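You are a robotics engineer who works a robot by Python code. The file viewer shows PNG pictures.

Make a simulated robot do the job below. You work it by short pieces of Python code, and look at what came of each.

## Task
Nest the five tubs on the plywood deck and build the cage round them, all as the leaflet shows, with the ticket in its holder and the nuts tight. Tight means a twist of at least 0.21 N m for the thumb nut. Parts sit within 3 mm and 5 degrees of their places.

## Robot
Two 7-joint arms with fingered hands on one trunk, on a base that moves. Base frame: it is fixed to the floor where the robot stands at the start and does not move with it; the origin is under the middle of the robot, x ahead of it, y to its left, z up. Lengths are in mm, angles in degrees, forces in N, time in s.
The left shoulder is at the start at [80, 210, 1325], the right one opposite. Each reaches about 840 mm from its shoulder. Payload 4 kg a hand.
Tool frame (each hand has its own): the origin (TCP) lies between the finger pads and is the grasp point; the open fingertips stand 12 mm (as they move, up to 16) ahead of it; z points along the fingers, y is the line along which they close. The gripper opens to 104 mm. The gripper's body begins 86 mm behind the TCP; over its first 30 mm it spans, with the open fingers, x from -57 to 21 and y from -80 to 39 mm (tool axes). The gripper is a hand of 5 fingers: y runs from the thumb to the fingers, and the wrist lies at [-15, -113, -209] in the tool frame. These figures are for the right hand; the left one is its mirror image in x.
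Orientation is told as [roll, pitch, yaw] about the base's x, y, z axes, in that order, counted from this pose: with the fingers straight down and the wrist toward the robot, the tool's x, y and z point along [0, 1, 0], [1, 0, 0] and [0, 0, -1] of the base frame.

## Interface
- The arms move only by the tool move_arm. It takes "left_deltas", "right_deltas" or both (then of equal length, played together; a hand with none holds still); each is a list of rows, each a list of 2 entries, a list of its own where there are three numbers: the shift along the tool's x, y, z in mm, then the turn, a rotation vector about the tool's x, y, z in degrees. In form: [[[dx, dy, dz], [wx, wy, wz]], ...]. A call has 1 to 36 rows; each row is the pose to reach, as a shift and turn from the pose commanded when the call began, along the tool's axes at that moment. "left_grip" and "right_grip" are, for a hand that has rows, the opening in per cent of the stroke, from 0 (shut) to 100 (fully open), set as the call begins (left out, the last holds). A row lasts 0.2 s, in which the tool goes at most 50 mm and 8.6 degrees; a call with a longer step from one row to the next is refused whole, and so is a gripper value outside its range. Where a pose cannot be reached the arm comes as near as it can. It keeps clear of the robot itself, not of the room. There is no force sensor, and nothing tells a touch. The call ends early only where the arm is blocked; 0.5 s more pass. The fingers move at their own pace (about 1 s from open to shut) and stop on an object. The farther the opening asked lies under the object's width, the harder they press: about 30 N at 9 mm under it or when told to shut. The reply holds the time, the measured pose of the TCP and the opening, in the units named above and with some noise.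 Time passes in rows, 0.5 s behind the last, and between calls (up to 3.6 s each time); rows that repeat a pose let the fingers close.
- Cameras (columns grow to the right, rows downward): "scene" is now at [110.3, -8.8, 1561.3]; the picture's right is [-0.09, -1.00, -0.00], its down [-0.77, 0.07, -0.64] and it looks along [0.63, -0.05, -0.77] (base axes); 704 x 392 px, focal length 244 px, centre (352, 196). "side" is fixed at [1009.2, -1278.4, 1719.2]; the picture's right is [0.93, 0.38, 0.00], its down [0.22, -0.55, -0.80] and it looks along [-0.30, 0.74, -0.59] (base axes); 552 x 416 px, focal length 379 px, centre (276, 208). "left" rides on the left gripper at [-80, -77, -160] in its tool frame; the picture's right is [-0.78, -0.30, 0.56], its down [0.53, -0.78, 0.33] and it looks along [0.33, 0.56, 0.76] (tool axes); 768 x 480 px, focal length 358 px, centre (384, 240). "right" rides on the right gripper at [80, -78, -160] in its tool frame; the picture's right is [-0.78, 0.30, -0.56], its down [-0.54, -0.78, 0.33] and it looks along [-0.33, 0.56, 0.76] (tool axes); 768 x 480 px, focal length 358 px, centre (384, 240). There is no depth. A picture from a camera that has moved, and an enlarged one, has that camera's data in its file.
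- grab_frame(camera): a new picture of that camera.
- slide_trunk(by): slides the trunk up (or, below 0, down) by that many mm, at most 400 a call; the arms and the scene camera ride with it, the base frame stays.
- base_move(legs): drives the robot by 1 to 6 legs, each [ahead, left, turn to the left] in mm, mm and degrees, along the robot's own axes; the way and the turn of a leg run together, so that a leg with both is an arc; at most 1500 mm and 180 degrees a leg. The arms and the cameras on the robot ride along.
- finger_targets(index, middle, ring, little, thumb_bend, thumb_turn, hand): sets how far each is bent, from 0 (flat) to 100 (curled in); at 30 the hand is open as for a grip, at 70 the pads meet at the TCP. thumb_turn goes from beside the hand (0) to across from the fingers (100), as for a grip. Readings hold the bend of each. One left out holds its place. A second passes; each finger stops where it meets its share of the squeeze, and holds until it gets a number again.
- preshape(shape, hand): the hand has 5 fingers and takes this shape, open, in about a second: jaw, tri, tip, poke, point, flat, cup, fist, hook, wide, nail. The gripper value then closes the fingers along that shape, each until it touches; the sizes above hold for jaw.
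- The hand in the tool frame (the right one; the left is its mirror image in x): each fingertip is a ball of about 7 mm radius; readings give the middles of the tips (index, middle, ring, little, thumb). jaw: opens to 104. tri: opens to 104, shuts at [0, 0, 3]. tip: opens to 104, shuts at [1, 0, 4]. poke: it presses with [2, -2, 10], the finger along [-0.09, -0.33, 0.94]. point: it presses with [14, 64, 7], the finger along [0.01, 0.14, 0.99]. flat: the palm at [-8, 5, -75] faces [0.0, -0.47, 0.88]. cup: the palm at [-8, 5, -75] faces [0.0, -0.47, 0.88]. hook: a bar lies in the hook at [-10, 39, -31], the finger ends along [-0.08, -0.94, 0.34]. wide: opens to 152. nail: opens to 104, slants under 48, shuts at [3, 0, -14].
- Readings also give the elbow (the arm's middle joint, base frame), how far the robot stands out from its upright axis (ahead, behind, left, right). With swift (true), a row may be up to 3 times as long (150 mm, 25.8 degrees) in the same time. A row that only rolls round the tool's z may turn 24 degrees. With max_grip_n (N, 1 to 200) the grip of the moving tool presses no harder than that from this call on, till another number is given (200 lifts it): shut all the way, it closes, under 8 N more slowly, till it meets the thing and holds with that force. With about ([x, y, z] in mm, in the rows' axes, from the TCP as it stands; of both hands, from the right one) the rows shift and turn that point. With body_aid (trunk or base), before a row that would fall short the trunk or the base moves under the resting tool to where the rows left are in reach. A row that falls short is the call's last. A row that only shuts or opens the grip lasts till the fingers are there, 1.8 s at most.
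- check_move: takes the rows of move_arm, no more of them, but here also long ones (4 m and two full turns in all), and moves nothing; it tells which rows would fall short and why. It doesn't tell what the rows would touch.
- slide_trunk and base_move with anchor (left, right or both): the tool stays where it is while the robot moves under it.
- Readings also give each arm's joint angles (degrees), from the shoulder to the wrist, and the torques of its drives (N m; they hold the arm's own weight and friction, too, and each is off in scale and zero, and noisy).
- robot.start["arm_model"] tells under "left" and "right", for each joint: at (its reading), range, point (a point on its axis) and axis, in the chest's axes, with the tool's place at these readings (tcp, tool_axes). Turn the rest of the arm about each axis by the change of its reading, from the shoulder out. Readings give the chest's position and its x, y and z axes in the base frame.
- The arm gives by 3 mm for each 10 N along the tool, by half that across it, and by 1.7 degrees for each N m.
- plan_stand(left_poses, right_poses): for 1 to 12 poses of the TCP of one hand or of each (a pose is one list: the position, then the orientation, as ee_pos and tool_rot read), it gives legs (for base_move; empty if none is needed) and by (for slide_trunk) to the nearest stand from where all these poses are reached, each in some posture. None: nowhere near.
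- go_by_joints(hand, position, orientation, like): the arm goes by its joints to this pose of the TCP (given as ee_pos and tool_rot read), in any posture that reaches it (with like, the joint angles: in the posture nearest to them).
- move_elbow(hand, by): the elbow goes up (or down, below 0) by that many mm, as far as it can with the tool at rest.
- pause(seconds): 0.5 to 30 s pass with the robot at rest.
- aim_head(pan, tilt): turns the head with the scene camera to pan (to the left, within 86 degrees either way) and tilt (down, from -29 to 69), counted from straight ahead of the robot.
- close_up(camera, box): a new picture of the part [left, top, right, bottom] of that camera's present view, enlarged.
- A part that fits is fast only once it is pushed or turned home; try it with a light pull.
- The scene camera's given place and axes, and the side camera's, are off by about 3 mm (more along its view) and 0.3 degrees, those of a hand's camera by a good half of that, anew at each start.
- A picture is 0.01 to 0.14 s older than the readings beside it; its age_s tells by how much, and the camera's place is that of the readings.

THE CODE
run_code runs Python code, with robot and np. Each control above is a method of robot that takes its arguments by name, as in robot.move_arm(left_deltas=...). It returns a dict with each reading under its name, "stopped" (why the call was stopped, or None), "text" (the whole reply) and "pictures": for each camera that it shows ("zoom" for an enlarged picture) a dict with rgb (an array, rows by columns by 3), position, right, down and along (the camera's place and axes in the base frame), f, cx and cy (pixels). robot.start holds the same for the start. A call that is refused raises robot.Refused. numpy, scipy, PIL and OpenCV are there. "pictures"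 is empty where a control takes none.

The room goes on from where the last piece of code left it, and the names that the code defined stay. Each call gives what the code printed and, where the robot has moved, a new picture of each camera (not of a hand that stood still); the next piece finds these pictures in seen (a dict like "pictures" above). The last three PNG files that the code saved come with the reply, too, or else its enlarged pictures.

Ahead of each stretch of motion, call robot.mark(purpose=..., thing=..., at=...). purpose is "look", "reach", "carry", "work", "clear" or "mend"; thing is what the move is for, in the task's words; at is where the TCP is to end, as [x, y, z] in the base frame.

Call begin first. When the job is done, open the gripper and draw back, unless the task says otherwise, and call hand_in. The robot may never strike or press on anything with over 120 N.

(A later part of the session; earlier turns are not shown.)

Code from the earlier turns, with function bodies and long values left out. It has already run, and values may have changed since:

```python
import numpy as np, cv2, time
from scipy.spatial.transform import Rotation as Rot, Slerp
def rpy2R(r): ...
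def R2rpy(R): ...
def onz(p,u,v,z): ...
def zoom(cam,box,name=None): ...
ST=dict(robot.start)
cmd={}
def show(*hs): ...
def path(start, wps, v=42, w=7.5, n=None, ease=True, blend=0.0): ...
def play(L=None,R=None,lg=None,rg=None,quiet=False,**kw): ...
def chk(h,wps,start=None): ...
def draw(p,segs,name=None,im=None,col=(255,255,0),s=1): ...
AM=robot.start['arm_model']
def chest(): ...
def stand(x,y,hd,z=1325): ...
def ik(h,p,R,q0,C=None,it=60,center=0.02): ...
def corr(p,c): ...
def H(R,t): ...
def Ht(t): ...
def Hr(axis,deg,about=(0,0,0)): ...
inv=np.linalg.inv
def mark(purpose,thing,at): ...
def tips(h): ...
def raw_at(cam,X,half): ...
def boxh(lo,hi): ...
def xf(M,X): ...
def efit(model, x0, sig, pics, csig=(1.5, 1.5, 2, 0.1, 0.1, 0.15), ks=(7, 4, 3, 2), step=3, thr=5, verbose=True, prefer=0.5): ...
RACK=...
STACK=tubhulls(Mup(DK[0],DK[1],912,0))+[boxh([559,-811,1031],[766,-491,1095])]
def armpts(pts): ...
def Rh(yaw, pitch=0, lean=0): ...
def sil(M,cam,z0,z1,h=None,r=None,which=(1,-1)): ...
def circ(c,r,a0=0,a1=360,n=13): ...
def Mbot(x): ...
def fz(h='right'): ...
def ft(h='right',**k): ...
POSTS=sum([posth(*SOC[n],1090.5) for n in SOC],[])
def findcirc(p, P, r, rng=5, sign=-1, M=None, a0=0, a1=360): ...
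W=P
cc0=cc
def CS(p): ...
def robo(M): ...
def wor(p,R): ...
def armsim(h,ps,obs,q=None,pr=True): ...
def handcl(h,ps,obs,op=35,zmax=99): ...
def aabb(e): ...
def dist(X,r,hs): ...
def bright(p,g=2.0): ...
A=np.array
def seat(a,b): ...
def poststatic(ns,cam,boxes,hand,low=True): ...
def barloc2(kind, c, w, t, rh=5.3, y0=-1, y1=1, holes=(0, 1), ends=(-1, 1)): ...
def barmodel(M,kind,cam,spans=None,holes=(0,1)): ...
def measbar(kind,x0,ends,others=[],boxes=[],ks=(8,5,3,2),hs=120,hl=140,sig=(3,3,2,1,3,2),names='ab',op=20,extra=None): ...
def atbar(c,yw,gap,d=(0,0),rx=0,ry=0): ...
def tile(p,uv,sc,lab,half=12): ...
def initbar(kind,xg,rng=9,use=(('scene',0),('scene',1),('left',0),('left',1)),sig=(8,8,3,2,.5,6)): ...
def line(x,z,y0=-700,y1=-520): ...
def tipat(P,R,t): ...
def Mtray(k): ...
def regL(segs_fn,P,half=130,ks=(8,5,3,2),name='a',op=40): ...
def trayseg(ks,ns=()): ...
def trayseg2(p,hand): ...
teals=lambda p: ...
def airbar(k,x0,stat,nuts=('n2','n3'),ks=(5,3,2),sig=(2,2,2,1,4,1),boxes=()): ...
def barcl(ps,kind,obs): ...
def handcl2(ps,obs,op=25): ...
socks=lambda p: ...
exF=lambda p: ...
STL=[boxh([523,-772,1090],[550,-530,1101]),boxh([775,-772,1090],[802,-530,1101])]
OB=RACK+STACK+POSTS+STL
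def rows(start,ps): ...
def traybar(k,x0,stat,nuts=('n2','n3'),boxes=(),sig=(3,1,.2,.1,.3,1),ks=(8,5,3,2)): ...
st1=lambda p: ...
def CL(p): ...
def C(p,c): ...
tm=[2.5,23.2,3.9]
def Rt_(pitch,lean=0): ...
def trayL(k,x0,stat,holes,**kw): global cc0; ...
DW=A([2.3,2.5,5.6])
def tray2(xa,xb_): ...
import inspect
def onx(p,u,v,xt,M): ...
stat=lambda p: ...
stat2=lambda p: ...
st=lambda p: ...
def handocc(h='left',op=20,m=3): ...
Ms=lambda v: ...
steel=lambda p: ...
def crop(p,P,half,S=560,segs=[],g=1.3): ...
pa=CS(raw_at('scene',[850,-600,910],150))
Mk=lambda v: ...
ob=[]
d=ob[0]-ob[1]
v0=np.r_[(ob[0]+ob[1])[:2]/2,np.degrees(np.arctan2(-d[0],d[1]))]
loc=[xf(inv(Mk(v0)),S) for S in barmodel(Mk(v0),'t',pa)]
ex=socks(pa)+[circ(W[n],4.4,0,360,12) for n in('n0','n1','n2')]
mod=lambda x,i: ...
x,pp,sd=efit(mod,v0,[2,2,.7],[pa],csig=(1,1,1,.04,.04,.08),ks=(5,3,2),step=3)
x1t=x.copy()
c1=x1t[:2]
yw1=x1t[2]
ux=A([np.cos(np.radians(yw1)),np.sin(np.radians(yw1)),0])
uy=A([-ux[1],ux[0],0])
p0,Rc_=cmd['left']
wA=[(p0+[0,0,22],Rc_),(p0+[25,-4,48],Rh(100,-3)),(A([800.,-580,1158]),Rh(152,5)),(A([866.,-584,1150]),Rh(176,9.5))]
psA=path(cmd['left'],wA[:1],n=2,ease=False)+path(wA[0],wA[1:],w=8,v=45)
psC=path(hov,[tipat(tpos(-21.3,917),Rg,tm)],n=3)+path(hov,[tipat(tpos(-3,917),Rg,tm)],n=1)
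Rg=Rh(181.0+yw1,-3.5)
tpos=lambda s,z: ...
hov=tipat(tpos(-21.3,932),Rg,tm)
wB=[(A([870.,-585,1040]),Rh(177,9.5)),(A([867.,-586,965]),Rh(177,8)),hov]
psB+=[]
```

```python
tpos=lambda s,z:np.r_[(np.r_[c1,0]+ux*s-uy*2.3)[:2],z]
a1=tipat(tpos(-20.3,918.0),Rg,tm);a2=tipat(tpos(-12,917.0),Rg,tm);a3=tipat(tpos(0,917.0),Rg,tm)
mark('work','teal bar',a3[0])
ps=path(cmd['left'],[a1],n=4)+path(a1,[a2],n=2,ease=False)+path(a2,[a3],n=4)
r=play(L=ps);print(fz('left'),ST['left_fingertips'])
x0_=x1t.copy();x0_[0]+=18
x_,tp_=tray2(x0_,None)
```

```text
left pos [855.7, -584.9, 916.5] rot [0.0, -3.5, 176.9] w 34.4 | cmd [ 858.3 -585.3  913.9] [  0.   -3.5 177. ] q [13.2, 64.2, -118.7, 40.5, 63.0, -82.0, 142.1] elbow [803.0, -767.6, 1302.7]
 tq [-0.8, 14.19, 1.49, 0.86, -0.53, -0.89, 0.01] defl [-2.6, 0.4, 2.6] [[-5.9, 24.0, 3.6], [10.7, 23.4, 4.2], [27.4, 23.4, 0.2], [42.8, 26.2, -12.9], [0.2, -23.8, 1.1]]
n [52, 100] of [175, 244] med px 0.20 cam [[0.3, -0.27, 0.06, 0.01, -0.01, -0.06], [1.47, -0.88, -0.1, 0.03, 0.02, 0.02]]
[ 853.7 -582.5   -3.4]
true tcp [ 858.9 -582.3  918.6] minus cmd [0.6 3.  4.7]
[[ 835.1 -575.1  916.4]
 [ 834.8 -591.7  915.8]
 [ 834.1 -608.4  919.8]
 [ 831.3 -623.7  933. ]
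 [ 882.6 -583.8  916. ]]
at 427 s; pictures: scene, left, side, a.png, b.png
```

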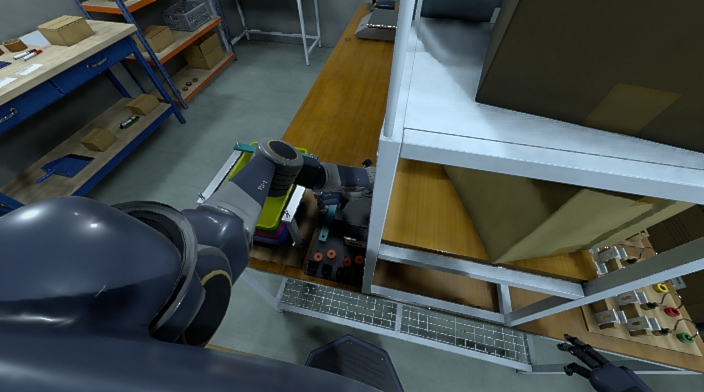

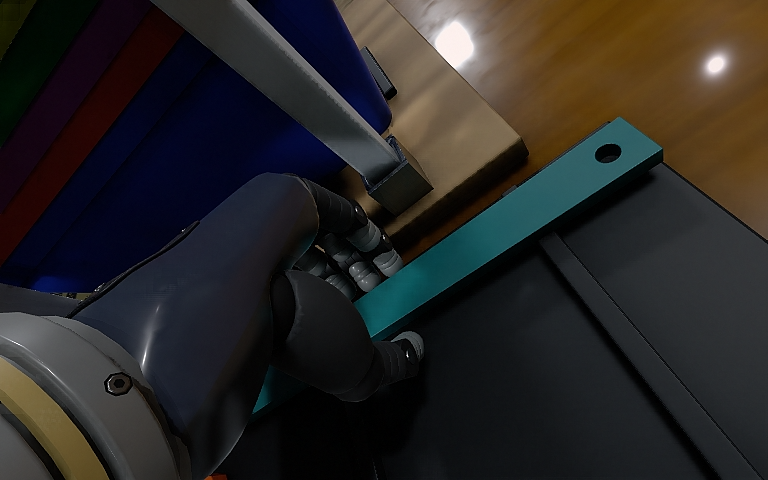

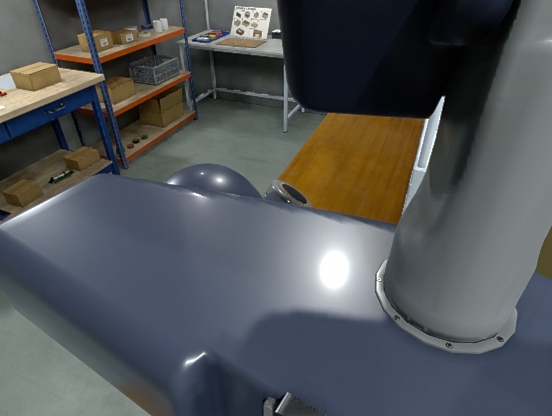

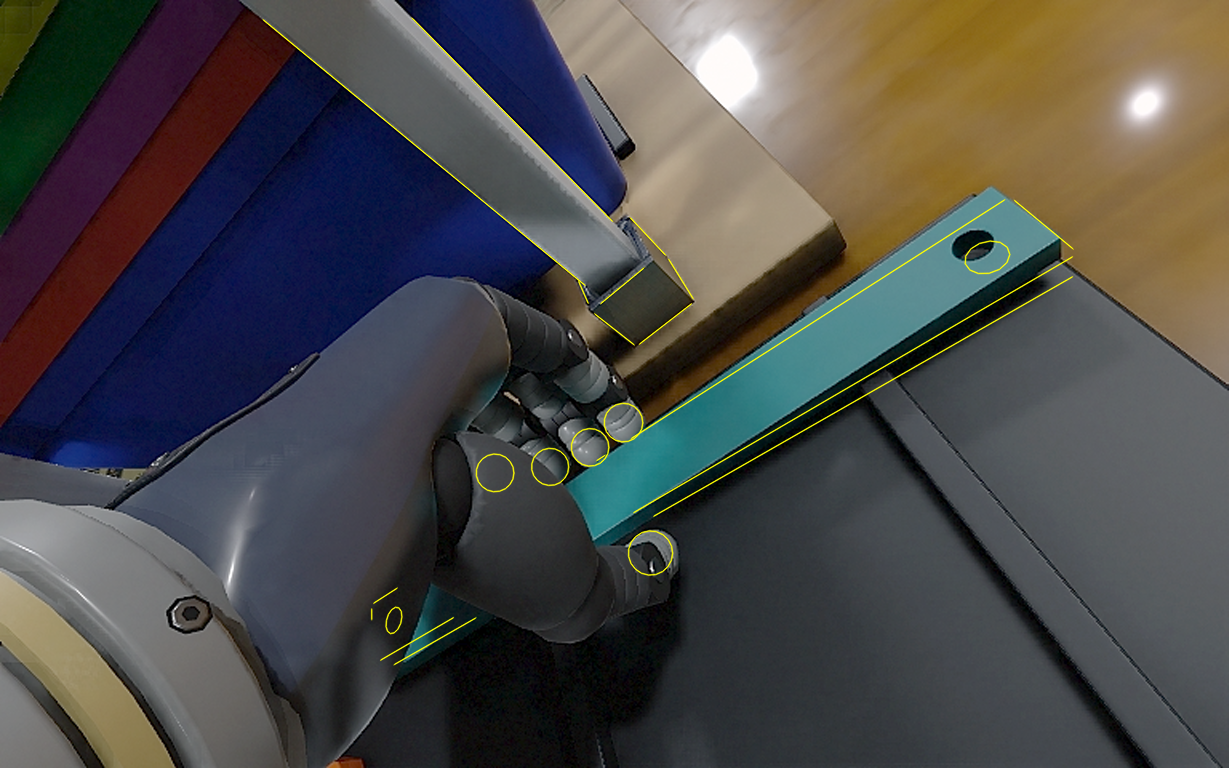

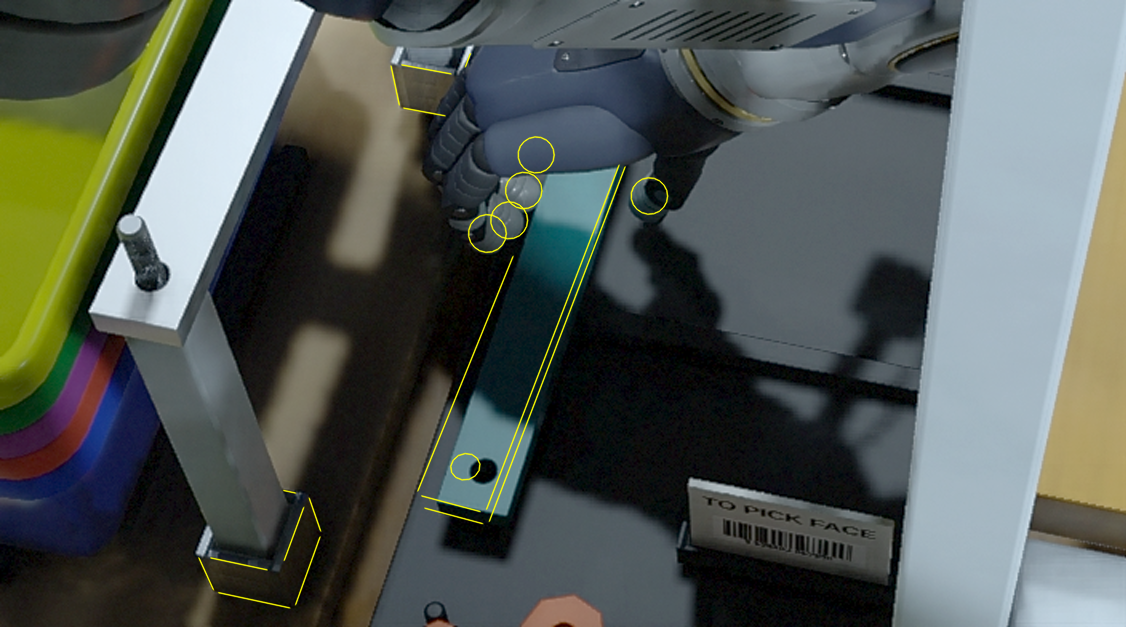

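```python
x_,tp_=tray2(A([853.5,-582.5,-0.5]),None)
```

```text
n [106, 176] of [176, 248] med px 0.13 cam [[0.23, -0.23, 0.15, 0.01, -0.0, -0.05], [1.67, -1.17, 0.04, -0.05, -0.0, -0.08]]
[ 854.1 -582.6   -0.5]
true tcp [ 858.7 -582.1  918.5] minus cmd [0.4 3.3 4.6]
[[ 834.9 -574.9  916.3]
 [ 834.6 -591.5  915.7]
 [ 833.9 -608.2  919.7]
 [ 831.1 -623.4  932.9]
 [ 882.4 -583.5  915.9]]
at 427 s; pictures: a.png, b.png
```

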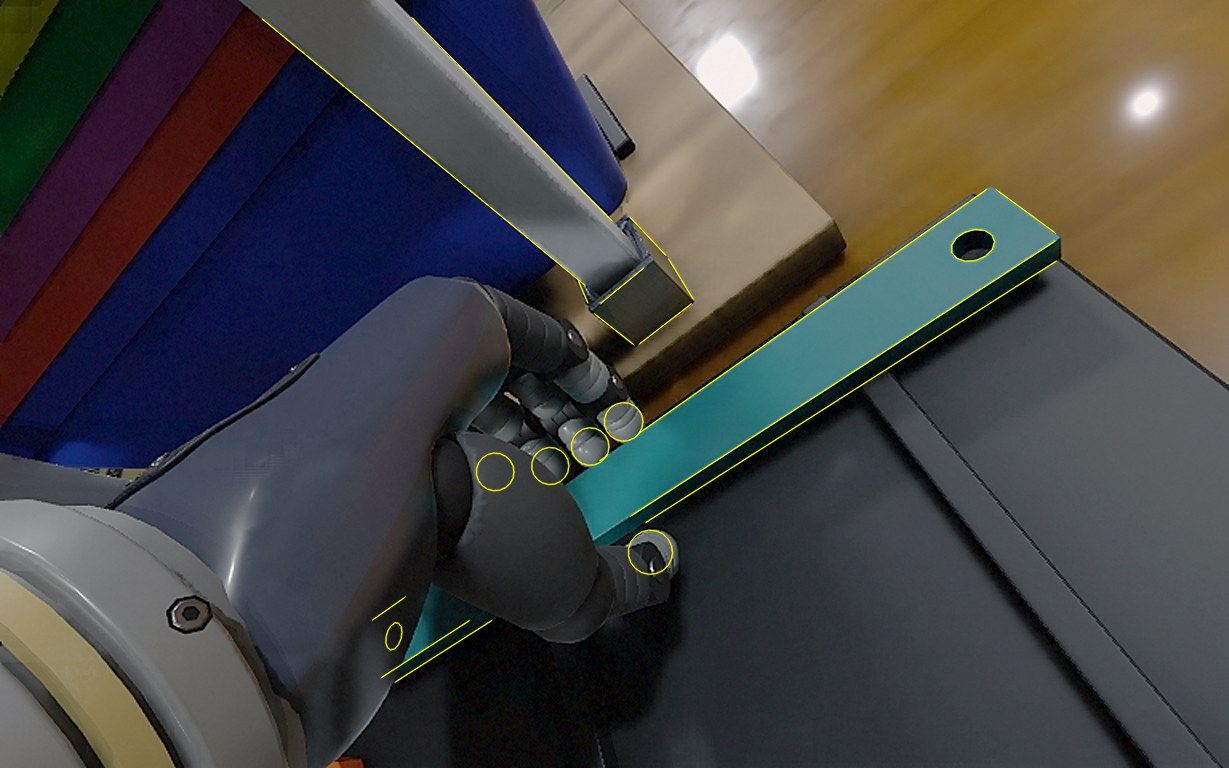

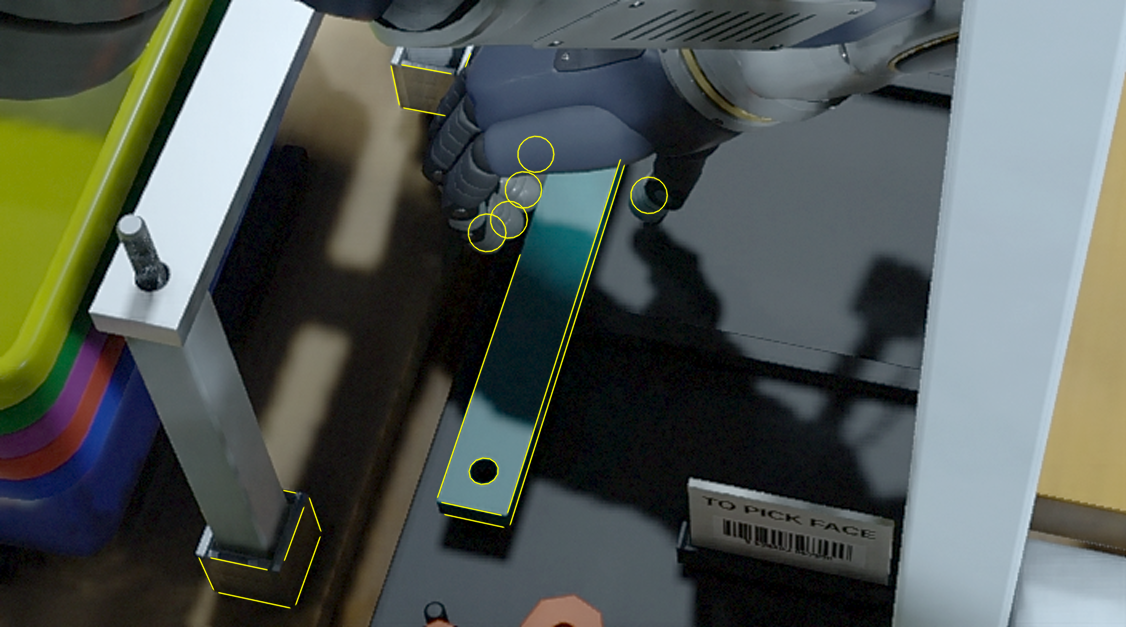

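```python
x1t=x_.copy()
Pn=xf(wor(*cmd['left']),A(tm))+[-2.2,0,-7.3]
pg=tipat(Pn,Rh(178.5,-1),tm);mid=tipat(Pn+[0.3,0,5],Rh(177.5,-2.5),tm)
mark('reach','teal bar',pg[0])
r=play(L=[mid]+path(mid,[pg],n=2,ease=False));print(fz('left'))
d=np.array(ST['left_ee_pos'])-cmd['left'][0]
if d[2]<4.8 and ST['left_joint torques'][5]<0.4:
    ft('left',index=72,middle=70,thumb_bend=73);print(fz('left'))
xb=initbar('t',A([x1t[0]-2,x1t[1],909.6,0,0,x1t[2]]),rng=9,use=(('scene',1),('left',0)),sig=(5,5,1,.3,2,4))
stat=lambda p:socks(p)+sil(Ht([*W['FL'][:2],1090.5]),p,-145,-20)
xb=airbar('t',xb,stat,nuts=('n0','n1'),sig=(2,2,2,1,6,1))
```

```text
left pos [853.8, -584.8, 909.8] rot [-0.3, -1.0, 178.5] w 34.3 | cmd [ 855.9 -584.7  907.6] [  0.   -1.  178.5] q [14.6, 63.8, -117.7, 40.2, 63.4, -80.2, 141.8] elbow [797.0, -772.6, 1301.9]
 tq [-0.39, 14.16, 1.52, 0.66, -0.57, -0.73, 0.03] defl [-2.1, -0.1, 2.2]
[57.0, 57.0, 57.0, 58.0, 71.0, 100.0] [[-7.3, 21.6, 7.7], [12.8, 18.9, 8.9], [27.4, 23.4, 0.2], [42.8, 26.2, -12.9], [-1.1, -15.0, 4.7]] 21.0
 tq [0.18, 11.94, 0.97, -0.04, -0.1, -0.7, -0.09] defl [-0.8, 0.9, 5.1]
[-0.1  0.6  0.3 -0.3  0.4  0.   0.2 -0.6  0.   0.8]
n [106, 192] of [184, 242] med px 0.10 cam [[0.15, -0.25, 0.01, 0.01, -0.01, -0.05], [0.76, -0.06, -1.36, -0.01, 0.01, -0.04]]
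[ 854.8 -581.6  909.8   -0.    -0.4    2.3] [0.4 0.5 0.8 0.3 0.7 0.2]
true tcp minus cmd [2.3 3.8 7.4]
tips in bar [[-17.7, 9.4, -1.8], [-16.5, -10.8, -3.2], [-21.7, -25.1, 5.6], [-25.2, -40.4, 18.7], [18.4, 0.6, 0.1]]
at 429 s; pictures: scene, left, side, c.png, a.png, b.png
```

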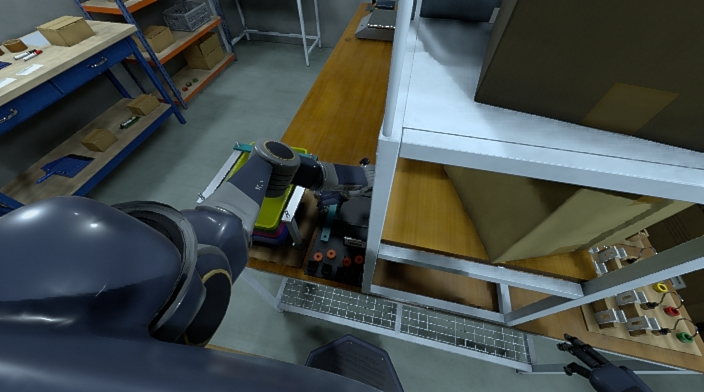

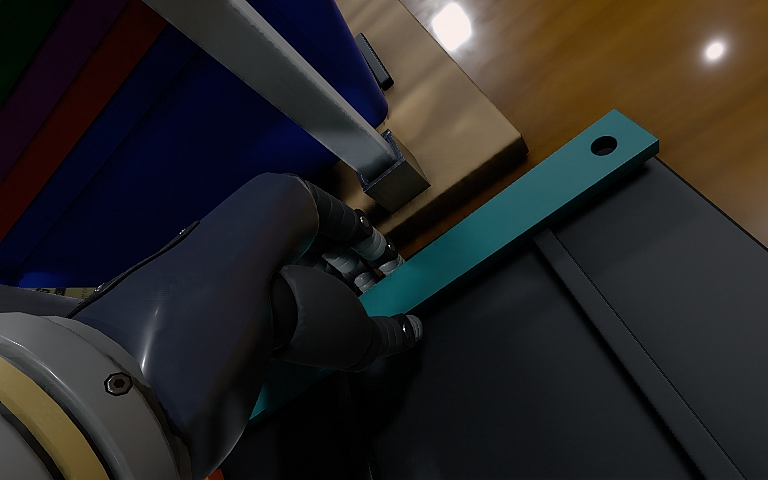

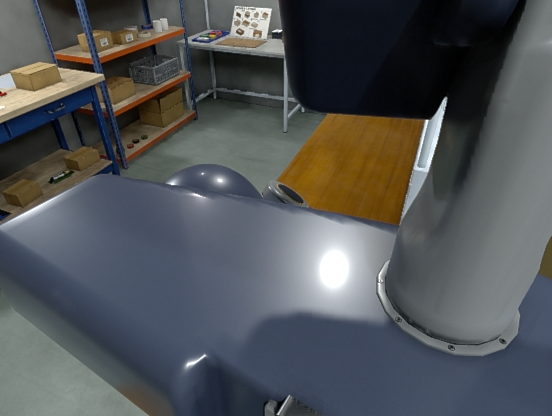

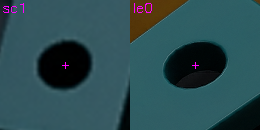

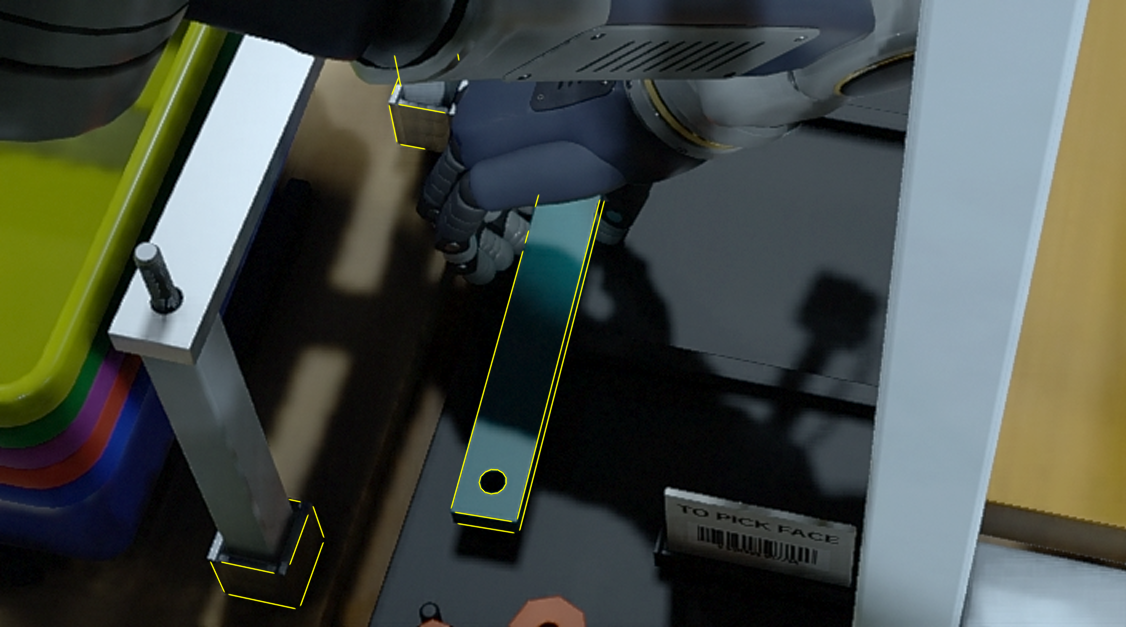

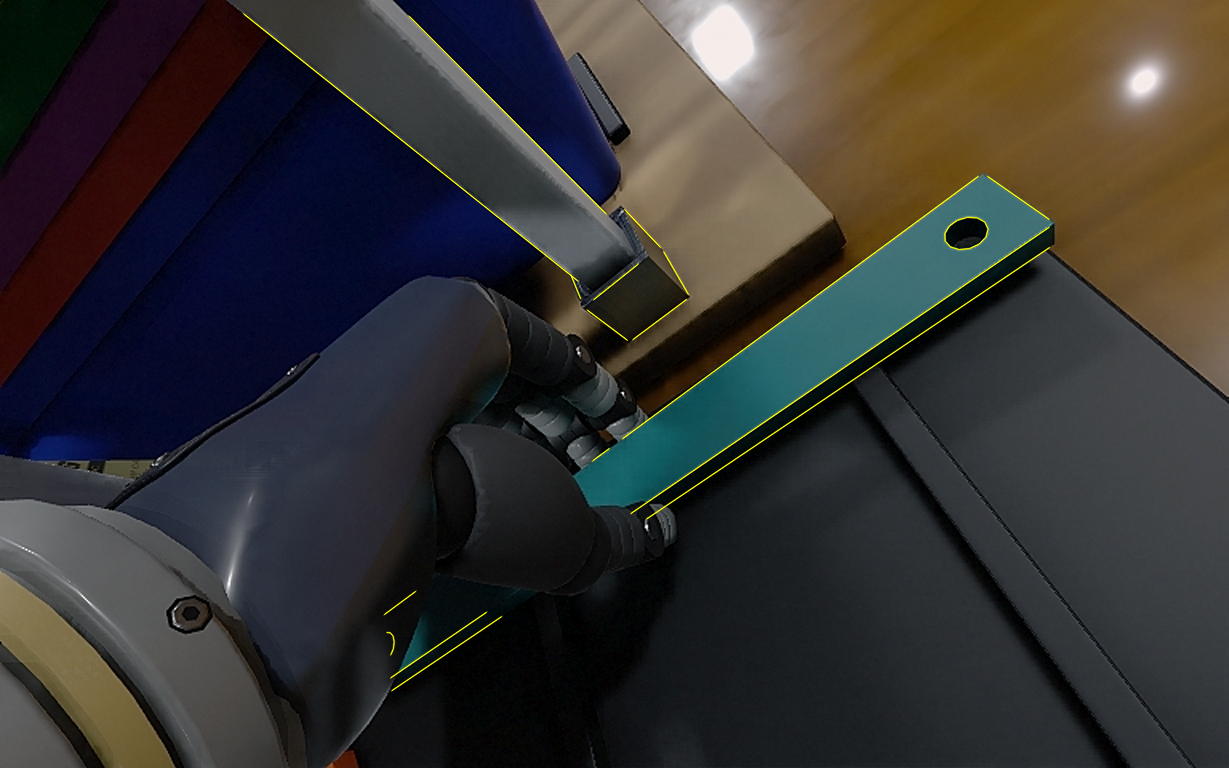

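```python
Mtrue=H(rpy2R(ST['left_tool_rot']),cmd['left'][0]+A([2.3,3.8,7.4]))
GB=inv(Mbot(xb))@Mtrue
cR,ywR=seat('FR','NR');print(cR,ywR)
tgt=atbar(cR,ywR,14,d=(1.5,3),ry=4);print(tgt[0],R2rpy(tgt[1]))
w=[(cmd['left'][0]+[1,0,12],Rh(178.5,1)),(A([866.,-586,960]),Rh(177,8)),(A([872.,-588,1050]),Rh(177,9.5)),(A([866.,-595,1152]),Rh(172,8))]
ps=path(cmd['left'],w[:1],n=2,ease=False)+path(w[0],w[1:2],n=2,ease=False)+path(w[1],w[2:],v=40,ease=False)
ps2=path(ps[-1],[(tgt[0]+[5,5,10],tgt[1]),tgt],w=7.5)
armsim('left',ps+ps2,RACK+STACK);print(handcl('left',ps+ps2,RACK),handcl('left',ps+ps2,POSTS+STL),barcl(ps+ps2,'t',RACK+POSTS+STACK+STL))
r=chk('left',(ps+ps2)[1::2]+[tgt,(tgt[0]-[0,0,42],tgt[1])])
```

```text
[ 661.6 -756.4 1126.9] -90.03315099605736
[ 661.3 -759.8 1145.3] [ 0.1 -5.7 85.9]
[(32, 13), (30, 10), (27, 8), (25, 16), (19, 17), (14, 34), (11, 63), (9, 87), (9, 56), (13, 64), (17, 79), (21, 96), (24, 116), (28, 136), (30, 151), (26, 172), (18, 198), (10, 223), (3, 223), (1, 224), (1, 226), (1, 218)] [ 106.  115. -131.  120.   14.   -6.   87.] elbow [  574. -1087.  1562.] wrist [ 639. -890. 1348.]
[12, 10, 7, 16, 17, 34, 60, 82, 55, 63, 78, 96, 116, 135, 150, 162, 169, 177, 194, 217, 243, 251] [20, 20, 22, 24, 17, 18, 19, 35, 57, 51, 45, 44, 45, 46, 48, 48, 48, 56, 72, 92, 99, 87] [41, 42, 47, 53, 55, 58, 56, 49, 60, 40, 19, 20, 34, 46, 47, 48, 49, 50, 32, 23, 22, 12]
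every row is in reach
left fingertips at the last pose, as now bent (base frame): [[668.0, -740.0, 1099.0], [649.0, -740.0, 1097.0], [634.0, -735.0, 1106.0], [618.0, -733.0, 1119.0], [659.0, -775.0, 1098.0]]
at 429 s; pictures: scene, side
```

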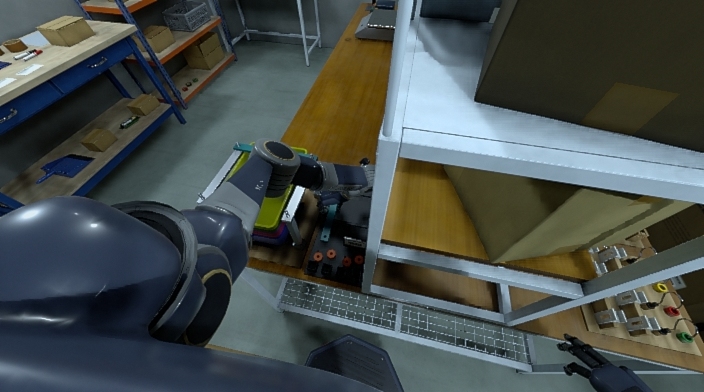

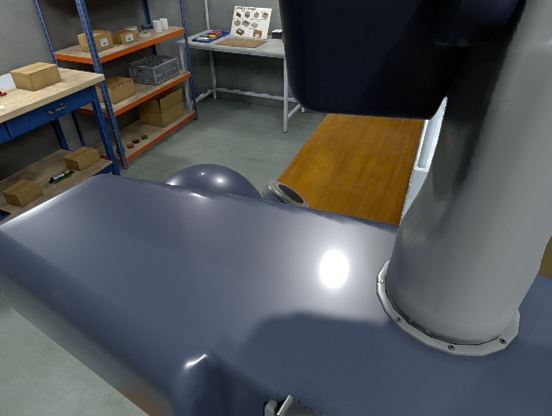

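```python
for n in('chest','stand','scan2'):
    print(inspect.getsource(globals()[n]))
print(AM['left']['range'],AM['right']['range']);print({k:v for k,v in ST.items() if k not in('text',)})
print(len(OB),[aabb(e) for e in OB])
```

```text
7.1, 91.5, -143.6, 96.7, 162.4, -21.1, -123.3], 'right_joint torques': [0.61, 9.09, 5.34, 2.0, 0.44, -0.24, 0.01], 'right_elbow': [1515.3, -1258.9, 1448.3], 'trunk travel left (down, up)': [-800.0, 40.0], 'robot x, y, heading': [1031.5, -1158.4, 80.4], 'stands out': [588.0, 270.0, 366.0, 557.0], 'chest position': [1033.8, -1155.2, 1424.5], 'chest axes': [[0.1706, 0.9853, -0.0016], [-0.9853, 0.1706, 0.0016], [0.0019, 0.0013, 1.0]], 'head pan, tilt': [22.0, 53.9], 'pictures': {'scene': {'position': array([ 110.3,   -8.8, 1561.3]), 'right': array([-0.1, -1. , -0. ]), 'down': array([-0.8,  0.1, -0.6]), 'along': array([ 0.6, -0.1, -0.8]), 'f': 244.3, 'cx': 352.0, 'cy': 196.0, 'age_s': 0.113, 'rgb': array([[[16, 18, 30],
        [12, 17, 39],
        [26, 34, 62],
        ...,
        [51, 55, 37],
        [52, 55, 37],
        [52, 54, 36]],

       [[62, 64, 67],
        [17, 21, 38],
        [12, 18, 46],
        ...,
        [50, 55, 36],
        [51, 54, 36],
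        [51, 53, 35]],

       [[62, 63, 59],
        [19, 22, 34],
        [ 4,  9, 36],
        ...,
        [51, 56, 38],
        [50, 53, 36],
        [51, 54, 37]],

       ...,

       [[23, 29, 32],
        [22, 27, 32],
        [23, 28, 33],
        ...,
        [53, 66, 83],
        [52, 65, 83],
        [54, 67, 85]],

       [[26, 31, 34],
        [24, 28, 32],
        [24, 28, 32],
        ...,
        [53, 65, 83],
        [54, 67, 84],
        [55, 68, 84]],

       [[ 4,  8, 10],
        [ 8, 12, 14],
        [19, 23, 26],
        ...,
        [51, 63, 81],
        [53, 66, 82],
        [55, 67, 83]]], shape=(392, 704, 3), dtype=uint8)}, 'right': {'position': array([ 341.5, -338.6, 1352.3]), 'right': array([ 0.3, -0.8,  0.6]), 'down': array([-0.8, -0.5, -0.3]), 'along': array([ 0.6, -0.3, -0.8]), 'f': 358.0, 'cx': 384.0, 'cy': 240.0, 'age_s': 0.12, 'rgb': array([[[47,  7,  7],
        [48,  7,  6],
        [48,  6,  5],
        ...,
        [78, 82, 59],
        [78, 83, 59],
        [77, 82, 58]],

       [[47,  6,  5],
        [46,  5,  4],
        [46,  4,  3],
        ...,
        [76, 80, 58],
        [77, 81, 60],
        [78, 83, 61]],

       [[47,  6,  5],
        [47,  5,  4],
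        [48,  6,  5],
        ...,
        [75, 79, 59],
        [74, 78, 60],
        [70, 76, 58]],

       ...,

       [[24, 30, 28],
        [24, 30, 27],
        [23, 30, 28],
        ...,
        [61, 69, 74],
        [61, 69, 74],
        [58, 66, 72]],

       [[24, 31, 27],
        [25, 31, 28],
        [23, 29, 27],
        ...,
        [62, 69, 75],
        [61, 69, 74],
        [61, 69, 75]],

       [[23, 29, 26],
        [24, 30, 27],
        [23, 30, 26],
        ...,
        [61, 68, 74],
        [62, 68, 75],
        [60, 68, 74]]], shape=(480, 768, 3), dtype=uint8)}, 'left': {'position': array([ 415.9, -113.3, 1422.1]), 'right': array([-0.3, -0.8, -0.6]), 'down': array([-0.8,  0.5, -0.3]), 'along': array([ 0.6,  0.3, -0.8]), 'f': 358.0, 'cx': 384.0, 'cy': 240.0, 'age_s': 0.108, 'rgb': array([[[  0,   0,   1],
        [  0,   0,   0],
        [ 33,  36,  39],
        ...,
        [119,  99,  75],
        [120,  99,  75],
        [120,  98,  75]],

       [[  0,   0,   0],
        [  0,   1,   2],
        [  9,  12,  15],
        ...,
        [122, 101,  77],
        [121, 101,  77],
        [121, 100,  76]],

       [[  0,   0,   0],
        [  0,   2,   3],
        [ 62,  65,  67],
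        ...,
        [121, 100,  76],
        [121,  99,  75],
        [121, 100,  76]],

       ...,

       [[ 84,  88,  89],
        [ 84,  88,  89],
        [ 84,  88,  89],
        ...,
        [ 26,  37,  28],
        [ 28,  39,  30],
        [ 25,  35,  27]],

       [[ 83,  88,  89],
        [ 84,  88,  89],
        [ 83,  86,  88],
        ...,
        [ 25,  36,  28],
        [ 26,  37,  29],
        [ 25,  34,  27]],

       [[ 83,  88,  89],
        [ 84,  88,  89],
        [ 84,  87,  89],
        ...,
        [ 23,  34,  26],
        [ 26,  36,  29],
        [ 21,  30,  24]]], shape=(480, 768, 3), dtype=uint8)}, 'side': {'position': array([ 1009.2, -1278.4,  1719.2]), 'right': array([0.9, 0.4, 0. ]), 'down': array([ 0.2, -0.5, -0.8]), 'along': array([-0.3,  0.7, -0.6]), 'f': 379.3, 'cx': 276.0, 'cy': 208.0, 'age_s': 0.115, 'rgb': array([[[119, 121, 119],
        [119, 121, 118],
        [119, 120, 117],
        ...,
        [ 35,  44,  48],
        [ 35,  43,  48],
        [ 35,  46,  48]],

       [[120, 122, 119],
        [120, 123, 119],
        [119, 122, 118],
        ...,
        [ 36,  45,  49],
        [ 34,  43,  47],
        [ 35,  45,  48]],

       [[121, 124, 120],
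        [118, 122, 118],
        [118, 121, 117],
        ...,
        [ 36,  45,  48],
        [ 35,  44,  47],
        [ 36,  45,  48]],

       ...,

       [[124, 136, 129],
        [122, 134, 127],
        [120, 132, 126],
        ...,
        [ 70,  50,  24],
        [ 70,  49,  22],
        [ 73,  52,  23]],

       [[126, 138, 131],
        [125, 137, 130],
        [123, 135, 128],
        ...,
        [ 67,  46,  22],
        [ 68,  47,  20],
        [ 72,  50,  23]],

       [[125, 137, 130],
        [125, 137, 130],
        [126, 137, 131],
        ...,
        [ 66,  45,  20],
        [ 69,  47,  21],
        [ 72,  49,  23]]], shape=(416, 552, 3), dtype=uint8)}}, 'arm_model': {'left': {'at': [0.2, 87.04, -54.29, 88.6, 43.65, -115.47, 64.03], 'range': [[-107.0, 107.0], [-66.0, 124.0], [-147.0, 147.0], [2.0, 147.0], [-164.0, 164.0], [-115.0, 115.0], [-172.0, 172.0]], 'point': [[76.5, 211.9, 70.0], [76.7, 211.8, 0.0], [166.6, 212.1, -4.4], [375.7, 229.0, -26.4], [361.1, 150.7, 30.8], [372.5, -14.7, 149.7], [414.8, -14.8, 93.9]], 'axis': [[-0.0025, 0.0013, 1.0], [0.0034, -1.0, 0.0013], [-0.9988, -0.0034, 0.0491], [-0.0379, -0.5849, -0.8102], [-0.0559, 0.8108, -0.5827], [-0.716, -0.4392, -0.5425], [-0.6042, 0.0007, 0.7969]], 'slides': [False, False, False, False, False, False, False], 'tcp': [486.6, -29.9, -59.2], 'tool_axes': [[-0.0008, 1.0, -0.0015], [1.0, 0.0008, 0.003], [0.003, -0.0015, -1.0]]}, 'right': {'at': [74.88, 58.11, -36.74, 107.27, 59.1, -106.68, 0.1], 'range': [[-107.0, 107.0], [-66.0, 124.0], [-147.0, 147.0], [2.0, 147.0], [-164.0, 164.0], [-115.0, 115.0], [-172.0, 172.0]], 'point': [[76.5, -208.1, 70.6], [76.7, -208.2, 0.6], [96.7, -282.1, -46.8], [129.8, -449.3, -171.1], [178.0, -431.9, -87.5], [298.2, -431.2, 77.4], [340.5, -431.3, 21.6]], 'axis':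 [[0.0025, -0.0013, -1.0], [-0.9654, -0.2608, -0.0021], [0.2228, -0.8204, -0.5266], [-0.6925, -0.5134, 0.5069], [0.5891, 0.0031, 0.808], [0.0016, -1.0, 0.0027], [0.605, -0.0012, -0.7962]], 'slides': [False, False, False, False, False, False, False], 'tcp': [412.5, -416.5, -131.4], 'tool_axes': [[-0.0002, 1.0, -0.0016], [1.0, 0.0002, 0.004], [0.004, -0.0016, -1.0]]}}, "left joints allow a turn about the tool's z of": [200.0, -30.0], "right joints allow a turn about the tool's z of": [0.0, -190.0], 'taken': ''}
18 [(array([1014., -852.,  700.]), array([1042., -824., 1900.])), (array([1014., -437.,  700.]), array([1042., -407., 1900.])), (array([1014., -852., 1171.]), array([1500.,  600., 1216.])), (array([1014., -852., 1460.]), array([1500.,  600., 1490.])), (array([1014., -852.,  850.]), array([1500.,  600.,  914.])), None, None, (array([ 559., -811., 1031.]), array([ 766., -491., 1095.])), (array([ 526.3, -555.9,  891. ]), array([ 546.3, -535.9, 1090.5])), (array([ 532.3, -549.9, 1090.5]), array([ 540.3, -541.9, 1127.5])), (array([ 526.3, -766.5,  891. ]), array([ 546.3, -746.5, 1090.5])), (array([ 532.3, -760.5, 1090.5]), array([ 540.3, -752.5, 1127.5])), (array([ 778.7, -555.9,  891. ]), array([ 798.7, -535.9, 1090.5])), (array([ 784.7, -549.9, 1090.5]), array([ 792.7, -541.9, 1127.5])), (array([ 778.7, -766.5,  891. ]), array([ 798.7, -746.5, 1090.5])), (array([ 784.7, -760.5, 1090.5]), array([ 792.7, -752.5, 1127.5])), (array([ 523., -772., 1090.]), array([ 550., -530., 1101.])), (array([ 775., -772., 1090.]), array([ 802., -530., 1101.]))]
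at 429 s; pictures: none, as the robot has not moved
```

```python
def chestat(x,y,hd,z): return A([x+2.3*np.cos(np.radians(hd))*0+2,y+3,z]),Hr([0,0,1],hd)[:3,:3]
def yawrange(h,P,cs,y0,pitch=0,step=10,obs=RACK,mmin=4,q0=None):
    seeds=[A([40,60,-90,80,60,-70,60.]),A([70,60,-60,100,40,-60,30.]),A([20,80,-100,70,60,-80,100.])] if h=='left' else [A([75,58,-37,107,59,-100,0.]),A([40,60,-90,80,90,-70,-60.]),A([20,80,-100,70,120,-70,-100.])]
    best=None
    for s in ([q0] if q0 is not None else seeds):
        q,ep,er,mg,pts=ik(h,P-DW,Rh(y0,pitch),s,cs,it=50,center=.05)
        if ep<1 and (best is None or mg>best[1]): best=(q,mg)
    if best is None: return None
    out=[]
    for sg in(-1,1):
        q=best[0];y=y0
        for k in range(40):
            q2,ep,er,mg,pts=ik(h,P-DW,Rh(y+sg*step,pitch),q,cs,it=14,center=.05);Aa,r=armpts(pts+DW)
            if ep>1.5 or mg<mmin or abs(q2-q).max()>32 or dist(Aa,r-5,obs)<10: break
            q=q2;y+=sg*step
        out.append(y)
    return out
import time;t0=time.time()
for (x,y,hd,z) in[(720,-1160,90,1425),(720,-1160,90,1330),(720,-1220,90,1425),(720,-1220,90,1330),(800,-1200,90,1425),(660,-1200,90,1425)]:
    cs=chestat(x,y,hd,z);print((x,y,hd,z))
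    for h in('left','right'):
        print('  ',h,[(k,yawrange(h,A([*W[k][:2],1122.]),cs,90)) for k in('NL','NR','FL','FR')])
print(time.time()-t0)
```

```text
(720, -1160, 90, 1425)
   left [('NL', [-10, 200]), ('NR', [-130, 130]), ('FL', [0, 140]), ('FR', [-110, 170])]
   right [('NL', [80, 160]), ('NR', [30, 260]), ('FL', [90, 90]), ('FR', [90, 90])]
(720, -1160, 90, 1330)
   left [('NL', [-20, 180]), ('NR', [-80, 180]), ('FL', [-10, 150]), ('FR', [-90, 170])]
   right [('NL', [70, 160]), ('NR', [40, 260]), ('FL', [90, 90]), ('FR', [90, 90])]
(720, -1220, 90, 1425)
   left [('NL', [20, 170]), ('NR', [-120, 190]), ('FL', [30, 120]), ('FR', [-90, 160])]
   right [('NL', None), ('NR', [30, 230]), ('FL', [90, 90]), ('FR', [90, 110])]
(720, -1220, 90, 1330)
   left [('NL', [10, 180]), ('NR', [-60, 200]), ('FL', [20, 120]), ('FR', [-70, 150])]
   right [('NL', None), ('NR', [40, 230]), ('FL', [90, 90]), ('FR', [90, 90])]
(800, -1200, 90, 1425)
   left [('NL', [20, 190]), ('NR', [-110, 150]), ('FL', [10, 150]), ('FR', [-110, 180])]
   right [('NL', None), ('NR', [60, 210]), ('FL', [90, 90]), ('FR', [90, 90])]
(660, -1200, 90, 1425)
   left [('NL', [0, 170]), ('NR', [-130, 180]), ('FL', [30, 110]), ('FR', [-80, 160])]
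   right [('NL', [70, 150]), ('NR', [30, 260]), ('FL', [90, 90]), ('FR', [70, 140])]
19.917918920516968
at 429 s; pictures: none, as the robot has not moved
```

```python
for (x,y,hd,z) in[(720,-1160,80.4,1425),(780,-1160,80.4,1425),(840,-1160,80.4,1425),(900,-1160,80.4,1425),(780,-1160,80.4,1370),(780,-1135,80.4,1425),(840,-1135,80.4,1390)]:
    cs=stand(x,y,hd,z);print((x,y,hd,z),[(k,yawrange('left',A([*W[k][:2],1122.]),cs,90)) for k in('NL','NR','FL','FR')],[(k,yawrange('left',A([*W[k][:2],915.]),cs,70,obs=RACK+STACK+POSTS)) for k in('n0','n3')])
p=robot.grab_frame(camera='scene')['pictures']['scene'];pz=CS(zoom('scene',[180,200,560,392]));draw(pz,[],'a.png',s=1.6)
print(onz(pz,*((A([243,268.])-[180,200])*pz['rgb'].shape[1]/380),891))
```

```text
(720, -1160, 80.4, 1425) [('NL', [-40, 180]), ('NR', [40, 130]), ('FL', [-20, 160]), ('FR', [-150, 160])] [('n0', [60, 150]), ('n3', [30, 80])]
(780, -1160, 80.4, 1425) [('NL', [-30, 160]), ('NR', [50, 180]), ('FL', [-30, 180]), ('FR', [-160, 150])] [('n0', [60, 150]), ('n3', [30, 80])]
(840, -1160, 80.4, 1425) [('NL', [-10, 170]), ('NR', [60, 160]), ('FL', [-40, 180]), ('FR', [-160, 150])] [('n0', [60, 150]), ('n3', [20, 80])]
(900, -1160, 80.4, 1425) [('NL', [0, 190]), ('NR', [60, 170]), ('FL', [-40, 180]), ('FR', [-150, 120])] [('n0', [60, 130]), ('n3', [20, 80])]
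(780, -1160, 80.4, 1370) [('NL', [-30, 190]), ('NR', [-130, 180]), ('FL', [-40, 170]), ('FR', [-120, 150])] [('n0', [60, 140]), ('n3', [30, 80])]
(780, -1135, 80.4, 1425) [('NL', [-40, 150]), ('NR', [50, 150]), ('FL', [-50, 170]), ('FR', [-170, 140])] [('n0', [60, 150]), ('n3', [30, 80])]
(840, -1135, 80.4, 1390) [('NL', [-30, 160]), ('NR', [80, 140]), ('FL', [-60, 180]), ('FR', [-160, 140])] [('n0', [60, 140]), ('n3', [30, 80])]
[ 596.4 -799.3  891. ]
at 429 s; pictures: a.png
```

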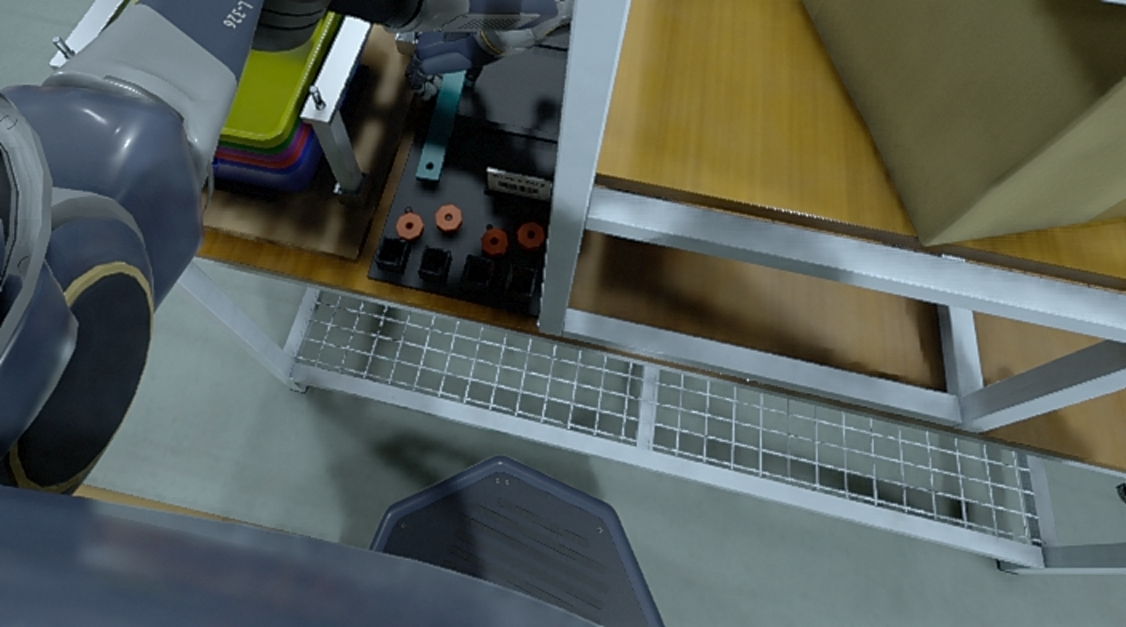

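```python
qn=A(ST['left_joint angles'])
for (x,y,z) in[(780,-1160,1425),(780,-1190,1425),(830,-1190,1425),(780,-1160,1370),(830,-1175,1380),(800,-1180,1350),(860,-1180,1350)]:
    cs=stand(x,y,80.4,z)
    # ride along
    q=qn
    for p_,R_ in ps: q=ik('left',p_,R_,q,chest(),it=14,center=.05)[0]
    st_=(ps[-1][0]+[x-1031.5,y+1158.4,z-1424.5],ps[-1][1])
    mg=[]
    for p_,R_ in path(st_,[tgt,(tgt[0]-[0,0,42],tgt[1])]):
        q,ep,er,m,pts=ik('left',p_,R_,q,cs,it=14,center=.05);mg.append(round(m-3*ep))
    print((x,y,z),min(mg),q.round(),pts[3].round(),[(k,yawrange('left',A([*W[k][:2],1122.]),cs,90)) for k in('NL','NR','FL','FR')])
show('right');print(tips('right').round())
```

```text
(780, -1160, 1425) 11 [  65.   71. -124.  133.   10.  -78.   90.] [ 339. -897. 1336.] [('NL', [-30, 160]), ('NR', [50, 180]), ('FL', [-30, 180]), ('FR', [-160, 150])]
(780, -1190, 1425) 13 [  65.   70. -118.  128.   14.  -75.   85.] [ 340. -927. 1332.] [('NL', [-10, 180]), ('NR', [60, 190]), ('FL', [-20, 170]), ('FR', [-150, 160])]
(830, -1190, 1425) 13 [  79.   74. -121.  129.   15.  -64.   78.] [ 357. -989. 1350.] [('NL', [0, 210]), ('NR', [70, 200]), ('FL', [-20, 180]), ('FR', [-150, 160])]
(780, -1160, 1370) 8 [  62.   81. -112.  138.   25.  -82.   91.] [ 338. -878. 1328.] [('NL', [-30, 190]), ('NR', [-130, 180]), ('FL', [-40, 170]), ('FR', [-120, 150])]
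(830, -1175, 1380) 9 [  79.   79. -113.  136.   24.  -68.   77.] [ 350. -976. 1332.] [('NL', [-10, 180]), ('NR', [-110, 130]), ('FL', [-30, 180]), ('FR', [-150, 160])]
(800, -1180, 1350) 9 [  69.   83. -104.  137.   32.  -77.   82.] [ 339. -928. 1316.] [('NL', [-20, 190]), ('NR', [-80, 190]), ('FL', [-30, 170]), ('FR', [-100, 160])]
(860, -1180, 1350) 9 [  88.   82. -104.  137.   36.  -65.   66.] [  369. -1027.  1313.] [('NL', [0, 190]), ('NR', [-60, 120]), ('FL', [-30, 170]), ('FR', [-110, 160])]
right pos [1513.8, -973.4, 999.3] rot [-9.5, 0.3, 120.3] w 46.0 | cmd [1513. -971. 1000.] [ -9.6   0.3 120.3] q [107.1, 91.5, -143.6, 96.7, 162.4, -21.1, -123.3] elbow [1515.3, -1258.9, 1448.3]
[[ 1493.  -950.   994.]
 [ 1487.  -905.   999.]
 [ 1494.  -886.  1017.]
 [ 1539.  -968.  1072.]
 [ 1525. -1003.   996.]]
at 429 s; pictures: none, as the robot has not moved
```

```python
w=[(cmd['left'][0]+[1,0,12],Rh(178.5,1)),(A([866.,-586,960]),Rh(177,8)),(A([872.,-588,1050]),Rh(177,9.5)),(A([866.,-595,1162]),Rh(170,6))]
ps=path(cmd['left'],w[:1],n=2,ease=False)+path(w[0],w[1:2],n=2,ease=False)+path(w[1],w[2:],v=40)
mark('carry','teal bar',tgt[0])
r=play(L=ps);print(fz('left'),ST['left_fingertips'],ST['left_bend'])
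M=wor(*cmd['left'])@inv(GB);xg=np.r_[M[:3,3],Rot.from_matrix(M[:3,:3]).as_euler('xyz',degrees=True)];print(xg.round(1))
pa=CS(raw_at('scene',xg[:3],170));pb=corr(C(raw_at('left',xg[:3],170),'left'),cc0['left'])
draw(pa,barmodel(M,'t',pa),'a.png',s=1.5);draw(pb,barmodel(M,'t',pb),'b.png',s=1.5)
```

```text
left pos [863.6, -595.4, 1162.0] rot [-0.2, 6.2, 170.2] w 21.5 | cmd [ 866. -595. 1162.] [  0.   6. 170.] q [34.3, 95.4, -104.8, 81.5, 76.3, -98.5, 136.8] elbow [698.3, -776.6, 1461.9]
 tq [-1.0, 14.07, 3.68, 0.16, -0.54, -0.85, -0.02] defl [-2.4, -0.4, 0.0] [[-6.5, 18.7, 6.3], [13.0, 21.1, 9.3], [28.2, 25.5, 0.2], [42.8, 26.2, -12.9], [5.5, -14.9, 2.9]] [59.0, 56.0, 57.0, 58.0, 65.0, 100.0]
[ 865.4 -592.8 1162.    -0.7   -7.6   -5.9]
at 432 s; pictures: scene, left, side, a.png, b.png
```

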